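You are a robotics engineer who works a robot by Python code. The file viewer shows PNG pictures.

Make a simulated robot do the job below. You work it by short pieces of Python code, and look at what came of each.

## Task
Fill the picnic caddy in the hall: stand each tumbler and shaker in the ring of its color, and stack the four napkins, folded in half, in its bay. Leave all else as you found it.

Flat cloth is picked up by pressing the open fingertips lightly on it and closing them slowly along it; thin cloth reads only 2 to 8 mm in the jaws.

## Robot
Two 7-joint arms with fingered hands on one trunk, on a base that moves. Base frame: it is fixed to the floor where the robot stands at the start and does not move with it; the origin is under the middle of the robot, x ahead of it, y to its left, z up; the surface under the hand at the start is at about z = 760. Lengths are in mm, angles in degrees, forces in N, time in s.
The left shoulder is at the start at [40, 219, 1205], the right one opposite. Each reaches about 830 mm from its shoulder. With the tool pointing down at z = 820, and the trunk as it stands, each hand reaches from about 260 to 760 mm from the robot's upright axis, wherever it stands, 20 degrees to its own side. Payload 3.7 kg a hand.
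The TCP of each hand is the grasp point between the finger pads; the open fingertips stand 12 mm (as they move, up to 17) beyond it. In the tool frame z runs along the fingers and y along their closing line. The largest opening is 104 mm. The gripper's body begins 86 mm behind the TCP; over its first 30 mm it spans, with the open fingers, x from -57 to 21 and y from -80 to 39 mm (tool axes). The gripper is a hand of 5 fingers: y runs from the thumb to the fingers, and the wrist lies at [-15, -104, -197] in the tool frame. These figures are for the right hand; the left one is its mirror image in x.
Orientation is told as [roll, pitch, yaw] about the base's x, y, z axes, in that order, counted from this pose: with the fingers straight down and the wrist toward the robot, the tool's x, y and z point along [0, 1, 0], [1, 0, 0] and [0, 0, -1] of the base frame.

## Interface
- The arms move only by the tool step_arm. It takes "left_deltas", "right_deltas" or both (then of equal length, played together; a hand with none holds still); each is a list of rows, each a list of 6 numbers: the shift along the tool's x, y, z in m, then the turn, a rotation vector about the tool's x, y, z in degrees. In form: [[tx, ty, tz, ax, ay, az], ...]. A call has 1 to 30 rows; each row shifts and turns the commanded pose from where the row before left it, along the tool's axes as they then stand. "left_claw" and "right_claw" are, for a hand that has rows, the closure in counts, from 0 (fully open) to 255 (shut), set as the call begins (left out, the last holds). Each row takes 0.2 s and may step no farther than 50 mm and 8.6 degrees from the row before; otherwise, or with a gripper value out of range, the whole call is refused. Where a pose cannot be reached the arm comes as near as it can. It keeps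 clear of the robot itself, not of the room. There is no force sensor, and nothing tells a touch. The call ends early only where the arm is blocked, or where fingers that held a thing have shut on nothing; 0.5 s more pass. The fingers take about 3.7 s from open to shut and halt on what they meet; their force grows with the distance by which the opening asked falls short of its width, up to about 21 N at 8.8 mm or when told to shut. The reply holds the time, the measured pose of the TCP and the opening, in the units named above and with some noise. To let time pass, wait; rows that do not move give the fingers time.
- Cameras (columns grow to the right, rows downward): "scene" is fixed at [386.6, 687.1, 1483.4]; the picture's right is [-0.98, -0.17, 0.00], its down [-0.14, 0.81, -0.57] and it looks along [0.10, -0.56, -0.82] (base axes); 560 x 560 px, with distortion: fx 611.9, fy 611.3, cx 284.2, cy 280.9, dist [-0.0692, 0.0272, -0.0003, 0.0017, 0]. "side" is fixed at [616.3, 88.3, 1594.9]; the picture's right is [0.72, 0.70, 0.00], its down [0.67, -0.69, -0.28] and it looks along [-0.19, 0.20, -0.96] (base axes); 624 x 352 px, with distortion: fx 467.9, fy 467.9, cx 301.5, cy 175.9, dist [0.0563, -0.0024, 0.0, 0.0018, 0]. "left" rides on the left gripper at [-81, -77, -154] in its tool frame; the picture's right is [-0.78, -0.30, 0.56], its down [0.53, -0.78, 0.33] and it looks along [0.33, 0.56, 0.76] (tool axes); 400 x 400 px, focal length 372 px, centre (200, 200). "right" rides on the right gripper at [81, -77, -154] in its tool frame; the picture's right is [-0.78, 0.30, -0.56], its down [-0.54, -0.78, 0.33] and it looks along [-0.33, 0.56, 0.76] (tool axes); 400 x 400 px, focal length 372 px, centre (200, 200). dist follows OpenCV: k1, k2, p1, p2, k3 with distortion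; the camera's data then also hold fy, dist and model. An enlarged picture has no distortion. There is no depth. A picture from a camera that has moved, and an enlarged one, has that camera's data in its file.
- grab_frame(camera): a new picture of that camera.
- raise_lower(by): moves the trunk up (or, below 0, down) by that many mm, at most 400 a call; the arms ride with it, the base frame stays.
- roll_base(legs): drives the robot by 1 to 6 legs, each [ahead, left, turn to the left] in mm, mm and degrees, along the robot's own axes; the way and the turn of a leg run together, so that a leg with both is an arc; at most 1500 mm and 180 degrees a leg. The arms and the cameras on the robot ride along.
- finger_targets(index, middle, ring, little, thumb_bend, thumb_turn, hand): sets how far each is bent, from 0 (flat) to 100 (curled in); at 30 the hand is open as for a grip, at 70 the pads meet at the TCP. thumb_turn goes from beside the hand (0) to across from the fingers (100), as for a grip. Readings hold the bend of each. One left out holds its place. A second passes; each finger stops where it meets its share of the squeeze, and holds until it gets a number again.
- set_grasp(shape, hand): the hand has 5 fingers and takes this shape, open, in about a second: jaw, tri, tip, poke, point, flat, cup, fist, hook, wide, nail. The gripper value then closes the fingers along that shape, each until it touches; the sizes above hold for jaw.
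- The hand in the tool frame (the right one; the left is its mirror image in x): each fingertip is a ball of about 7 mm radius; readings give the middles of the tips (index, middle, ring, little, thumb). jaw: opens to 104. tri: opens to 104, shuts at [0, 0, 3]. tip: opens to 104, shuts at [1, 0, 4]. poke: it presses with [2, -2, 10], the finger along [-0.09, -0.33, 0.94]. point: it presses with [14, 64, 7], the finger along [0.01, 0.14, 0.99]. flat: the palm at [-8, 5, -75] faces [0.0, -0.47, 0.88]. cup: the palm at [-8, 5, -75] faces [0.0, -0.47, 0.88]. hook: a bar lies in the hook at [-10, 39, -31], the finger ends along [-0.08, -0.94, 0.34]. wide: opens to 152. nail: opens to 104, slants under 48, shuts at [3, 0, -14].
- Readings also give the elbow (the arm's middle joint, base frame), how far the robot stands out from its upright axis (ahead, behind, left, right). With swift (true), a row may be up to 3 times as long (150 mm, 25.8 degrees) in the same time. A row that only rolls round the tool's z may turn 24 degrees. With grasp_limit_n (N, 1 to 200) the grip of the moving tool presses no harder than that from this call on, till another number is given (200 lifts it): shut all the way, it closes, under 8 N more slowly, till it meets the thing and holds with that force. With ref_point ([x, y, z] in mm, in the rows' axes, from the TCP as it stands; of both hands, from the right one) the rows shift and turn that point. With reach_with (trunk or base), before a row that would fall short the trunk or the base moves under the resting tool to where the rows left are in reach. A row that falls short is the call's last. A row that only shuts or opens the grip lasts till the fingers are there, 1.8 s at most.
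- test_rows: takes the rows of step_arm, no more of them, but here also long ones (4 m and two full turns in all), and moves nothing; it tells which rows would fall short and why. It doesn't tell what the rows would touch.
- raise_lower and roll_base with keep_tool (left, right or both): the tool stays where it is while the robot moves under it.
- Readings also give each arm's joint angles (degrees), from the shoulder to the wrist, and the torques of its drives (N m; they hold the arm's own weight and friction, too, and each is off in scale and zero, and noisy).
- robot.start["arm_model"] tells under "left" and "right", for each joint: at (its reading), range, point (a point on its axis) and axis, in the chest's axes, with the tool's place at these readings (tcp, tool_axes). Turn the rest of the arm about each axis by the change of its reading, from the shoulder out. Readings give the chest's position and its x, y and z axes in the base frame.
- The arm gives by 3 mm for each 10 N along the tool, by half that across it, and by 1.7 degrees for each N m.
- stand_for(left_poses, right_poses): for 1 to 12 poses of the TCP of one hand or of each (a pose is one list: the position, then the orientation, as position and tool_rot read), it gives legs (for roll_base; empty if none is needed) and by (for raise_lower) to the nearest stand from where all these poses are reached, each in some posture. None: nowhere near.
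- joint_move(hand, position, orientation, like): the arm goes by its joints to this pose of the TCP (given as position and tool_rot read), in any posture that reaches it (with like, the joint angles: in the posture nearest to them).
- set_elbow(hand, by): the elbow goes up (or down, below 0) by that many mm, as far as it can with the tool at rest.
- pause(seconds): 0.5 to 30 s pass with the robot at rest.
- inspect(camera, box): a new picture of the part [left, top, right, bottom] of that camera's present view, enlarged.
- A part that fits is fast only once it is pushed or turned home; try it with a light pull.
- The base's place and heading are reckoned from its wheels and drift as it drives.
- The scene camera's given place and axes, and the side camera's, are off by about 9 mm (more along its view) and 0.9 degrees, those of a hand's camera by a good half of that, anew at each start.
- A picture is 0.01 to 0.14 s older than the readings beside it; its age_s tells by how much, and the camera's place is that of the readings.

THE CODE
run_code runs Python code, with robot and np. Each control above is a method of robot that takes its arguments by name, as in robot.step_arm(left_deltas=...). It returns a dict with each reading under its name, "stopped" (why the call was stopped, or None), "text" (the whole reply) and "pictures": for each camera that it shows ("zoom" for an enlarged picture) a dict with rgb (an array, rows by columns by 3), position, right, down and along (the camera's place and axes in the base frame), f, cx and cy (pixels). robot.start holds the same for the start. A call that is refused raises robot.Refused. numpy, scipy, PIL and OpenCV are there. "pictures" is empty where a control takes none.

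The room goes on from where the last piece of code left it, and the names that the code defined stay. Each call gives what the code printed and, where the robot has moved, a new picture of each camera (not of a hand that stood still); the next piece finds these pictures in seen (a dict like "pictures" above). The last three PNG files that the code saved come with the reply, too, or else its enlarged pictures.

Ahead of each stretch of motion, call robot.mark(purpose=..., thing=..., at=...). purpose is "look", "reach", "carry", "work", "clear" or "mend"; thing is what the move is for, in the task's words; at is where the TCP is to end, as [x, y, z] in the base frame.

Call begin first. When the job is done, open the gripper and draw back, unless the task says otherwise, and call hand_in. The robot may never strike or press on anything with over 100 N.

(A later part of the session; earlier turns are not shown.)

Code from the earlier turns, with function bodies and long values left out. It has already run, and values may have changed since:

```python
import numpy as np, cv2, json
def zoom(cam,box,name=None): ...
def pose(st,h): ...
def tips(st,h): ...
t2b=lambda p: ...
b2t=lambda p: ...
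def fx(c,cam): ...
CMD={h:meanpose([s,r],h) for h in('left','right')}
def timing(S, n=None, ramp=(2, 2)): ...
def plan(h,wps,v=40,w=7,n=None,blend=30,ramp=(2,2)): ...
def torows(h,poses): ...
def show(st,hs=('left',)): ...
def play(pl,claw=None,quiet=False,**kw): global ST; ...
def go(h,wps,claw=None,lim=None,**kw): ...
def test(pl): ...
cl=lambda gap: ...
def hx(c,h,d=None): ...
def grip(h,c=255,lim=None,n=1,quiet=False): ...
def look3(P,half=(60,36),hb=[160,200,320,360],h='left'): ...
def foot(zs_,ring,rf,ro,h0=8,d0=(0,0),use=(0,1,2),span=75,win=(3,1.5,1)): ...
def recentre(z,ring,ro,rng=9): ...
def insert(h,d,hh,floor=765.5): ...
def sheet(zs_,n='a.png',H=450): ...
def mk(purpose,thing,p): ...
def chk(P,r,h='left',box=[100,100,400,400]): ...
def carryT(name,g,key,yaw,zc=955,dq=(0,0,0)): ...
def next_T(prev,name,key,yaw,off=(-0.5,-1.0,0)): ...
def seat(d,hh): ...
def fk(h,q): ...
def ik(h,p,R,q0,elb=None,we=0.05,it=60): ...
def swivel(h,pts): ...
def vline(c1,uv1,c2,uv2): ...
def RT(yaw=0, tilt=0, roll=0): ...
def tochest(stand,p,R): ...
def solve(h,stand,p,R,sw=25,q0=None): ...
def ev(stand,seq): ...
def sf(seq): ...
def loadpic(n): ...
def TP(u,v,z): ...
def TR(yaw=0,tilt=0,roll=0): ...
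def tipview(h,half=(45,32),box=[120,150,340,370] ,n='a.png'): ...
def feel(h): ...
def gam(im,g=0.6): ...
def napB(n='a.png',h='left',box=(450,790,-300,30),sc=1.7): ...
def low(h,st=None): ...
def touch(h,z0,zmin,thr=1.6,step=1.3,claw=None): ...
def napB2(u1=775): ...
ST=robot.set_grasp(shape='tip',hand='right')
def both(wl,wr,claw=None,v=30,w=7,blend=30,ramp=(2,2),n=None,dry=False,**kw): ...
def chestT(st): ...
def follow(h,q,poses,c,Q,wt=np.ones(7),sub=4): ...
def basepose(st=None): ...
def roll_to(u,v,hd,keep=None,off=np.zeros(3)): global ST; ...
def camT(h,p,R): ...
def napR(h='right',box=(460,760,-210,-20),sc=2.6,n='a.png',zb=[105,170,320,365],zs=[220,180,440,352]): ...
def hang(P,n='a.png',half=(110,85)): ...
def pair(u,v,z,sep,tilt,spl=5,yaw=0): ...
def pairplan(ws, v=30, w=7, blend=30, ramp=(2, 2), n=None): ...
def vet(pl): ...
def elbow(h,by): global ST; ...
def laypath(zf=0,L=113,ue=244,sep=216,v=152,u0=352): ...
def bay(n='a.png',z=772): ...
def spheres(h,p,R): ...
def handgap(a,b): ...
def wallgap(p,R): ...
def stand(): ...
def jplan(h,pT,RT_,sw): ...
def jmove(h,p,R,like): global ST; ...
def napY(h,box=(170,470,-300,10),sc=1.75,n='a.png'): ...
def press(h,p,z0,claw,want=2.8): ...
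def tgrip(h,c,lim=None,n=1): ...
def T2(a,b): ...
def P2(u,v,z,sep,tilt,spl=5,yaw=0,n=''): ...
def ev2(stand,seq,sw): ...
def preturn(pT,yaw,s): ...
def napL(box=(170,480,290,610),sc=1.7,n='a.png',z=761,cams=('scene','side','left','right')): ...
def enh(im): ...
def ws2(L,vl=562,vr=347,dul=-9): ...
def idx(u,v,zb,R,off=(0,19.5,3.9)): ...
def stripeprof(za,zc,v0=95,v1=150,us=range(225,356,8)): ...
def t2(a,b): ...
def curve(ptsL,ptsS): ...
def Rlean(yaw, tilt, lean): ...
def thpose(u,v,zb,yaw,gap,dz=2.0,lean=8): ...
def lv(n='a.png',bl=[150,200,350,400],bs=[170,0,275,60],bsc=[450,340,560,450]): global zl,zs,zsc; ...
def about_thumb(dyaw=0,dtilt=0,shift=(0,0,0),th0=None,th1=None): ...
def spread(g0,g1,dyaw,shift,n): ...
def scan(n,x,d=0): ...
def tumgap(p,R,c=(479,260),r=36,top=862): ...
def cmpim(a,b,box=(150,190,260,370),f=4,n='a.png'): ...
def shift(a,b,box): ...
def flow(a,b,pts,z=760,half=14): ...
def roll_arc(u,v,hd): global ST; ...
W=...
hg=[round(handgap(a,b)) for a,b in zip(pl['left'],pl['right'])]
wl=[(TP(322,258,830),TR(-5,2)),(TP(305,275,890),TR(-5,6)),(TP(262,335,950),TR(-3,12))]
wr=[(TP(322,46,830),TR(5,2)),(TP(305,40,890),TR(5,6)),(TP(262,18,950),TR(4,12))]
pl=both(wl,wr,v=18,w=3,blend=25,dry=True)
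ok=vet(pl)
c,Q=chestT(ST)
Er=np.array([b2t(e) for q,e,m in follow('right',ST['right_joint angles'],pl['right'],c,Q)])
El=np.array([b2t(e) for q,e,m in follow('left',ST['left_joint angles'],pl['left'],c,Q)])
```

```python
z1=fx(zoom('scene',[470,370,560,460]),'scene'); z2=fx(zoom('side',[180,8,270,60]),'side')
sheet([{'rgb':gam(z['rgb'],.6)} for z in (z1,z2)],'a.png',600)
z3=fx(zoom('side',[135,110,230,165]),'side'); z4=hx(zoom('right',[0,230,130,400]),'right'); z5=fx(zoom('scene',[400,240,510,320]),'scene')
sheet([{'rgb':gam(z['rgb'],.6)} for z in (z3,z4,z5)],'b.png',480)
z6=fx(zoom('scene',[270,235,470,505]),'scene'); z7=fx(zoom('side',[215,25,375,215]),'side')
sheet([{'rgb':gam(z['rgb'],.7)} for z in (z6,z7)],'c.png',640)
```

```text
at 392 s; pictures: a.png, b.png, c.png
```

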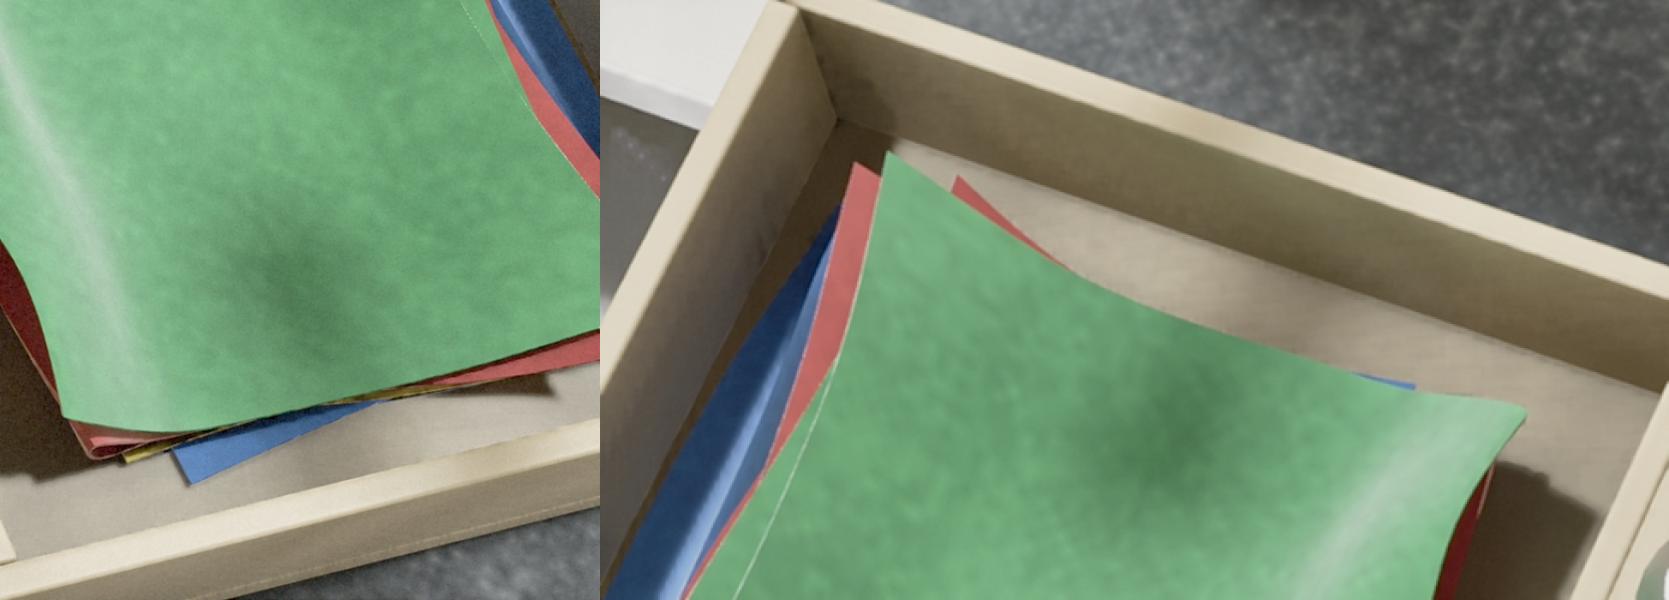

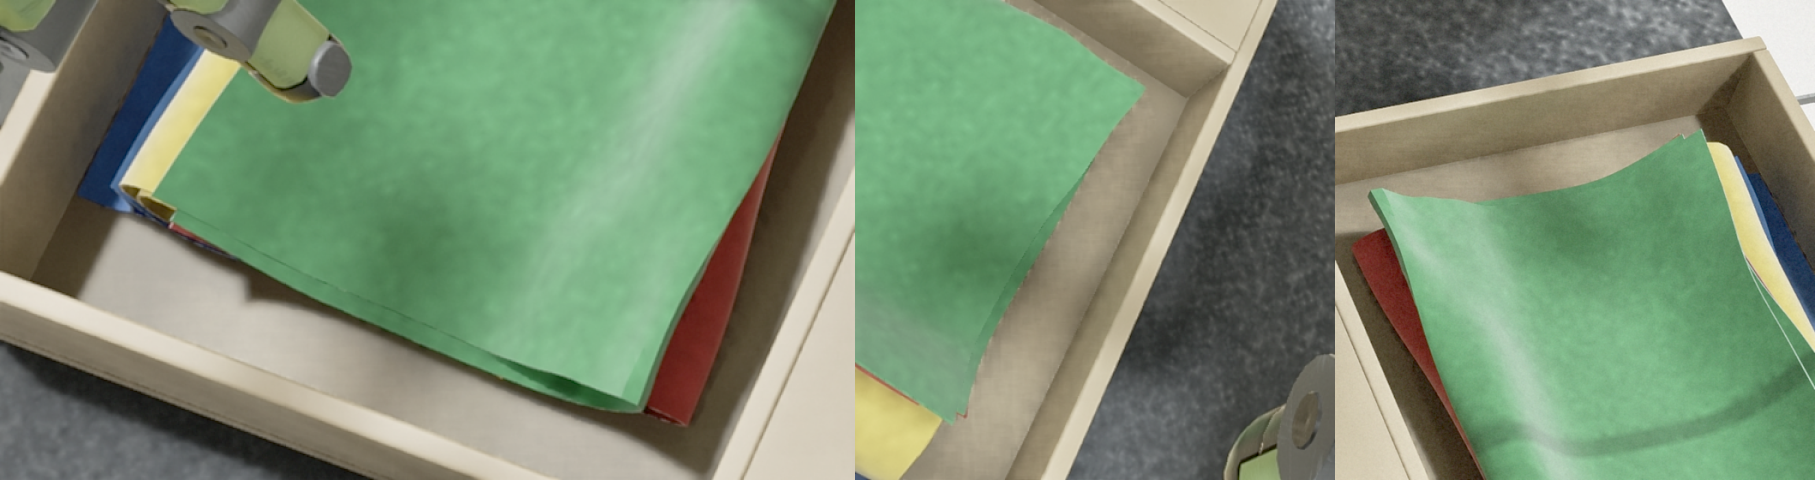

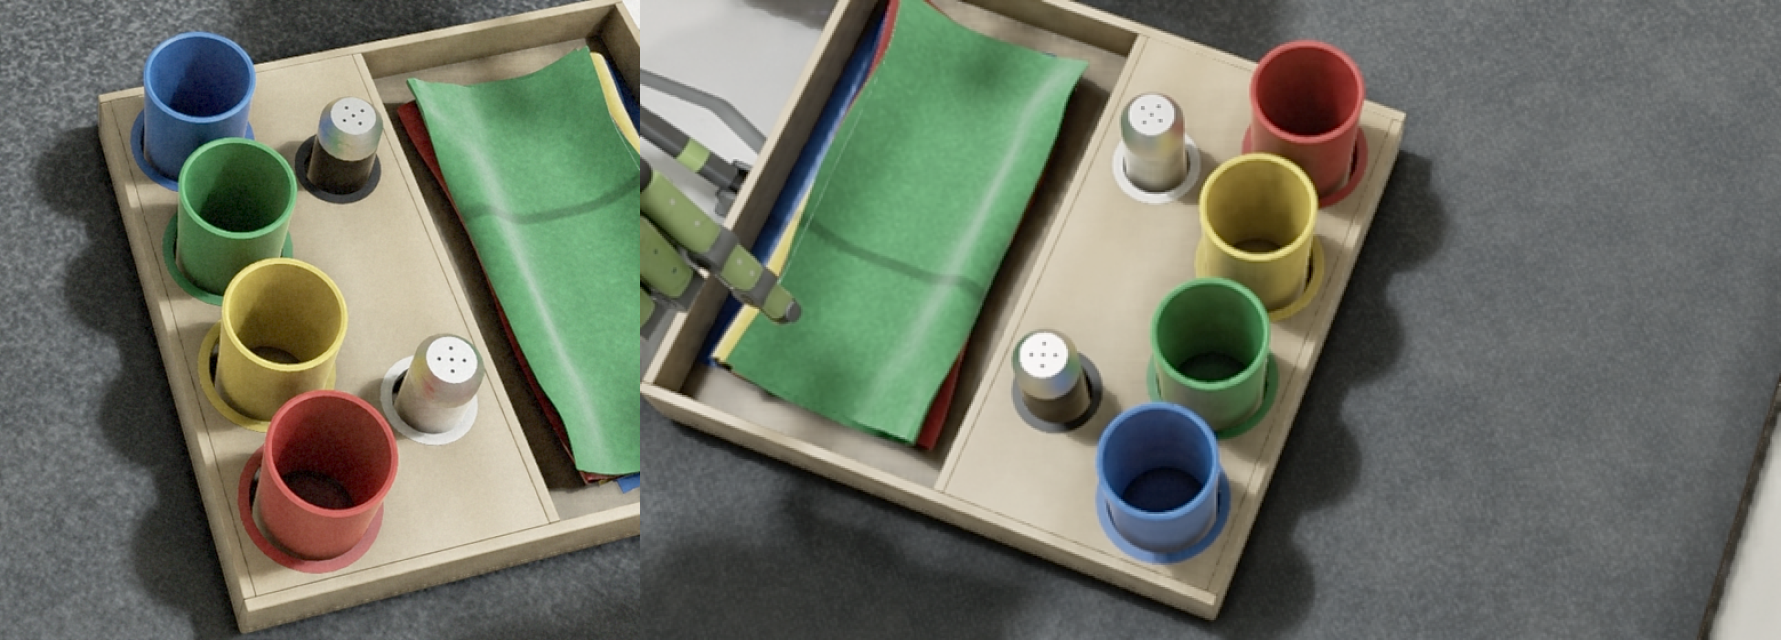

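Request:
hand_in()

```text
Handed in.
```

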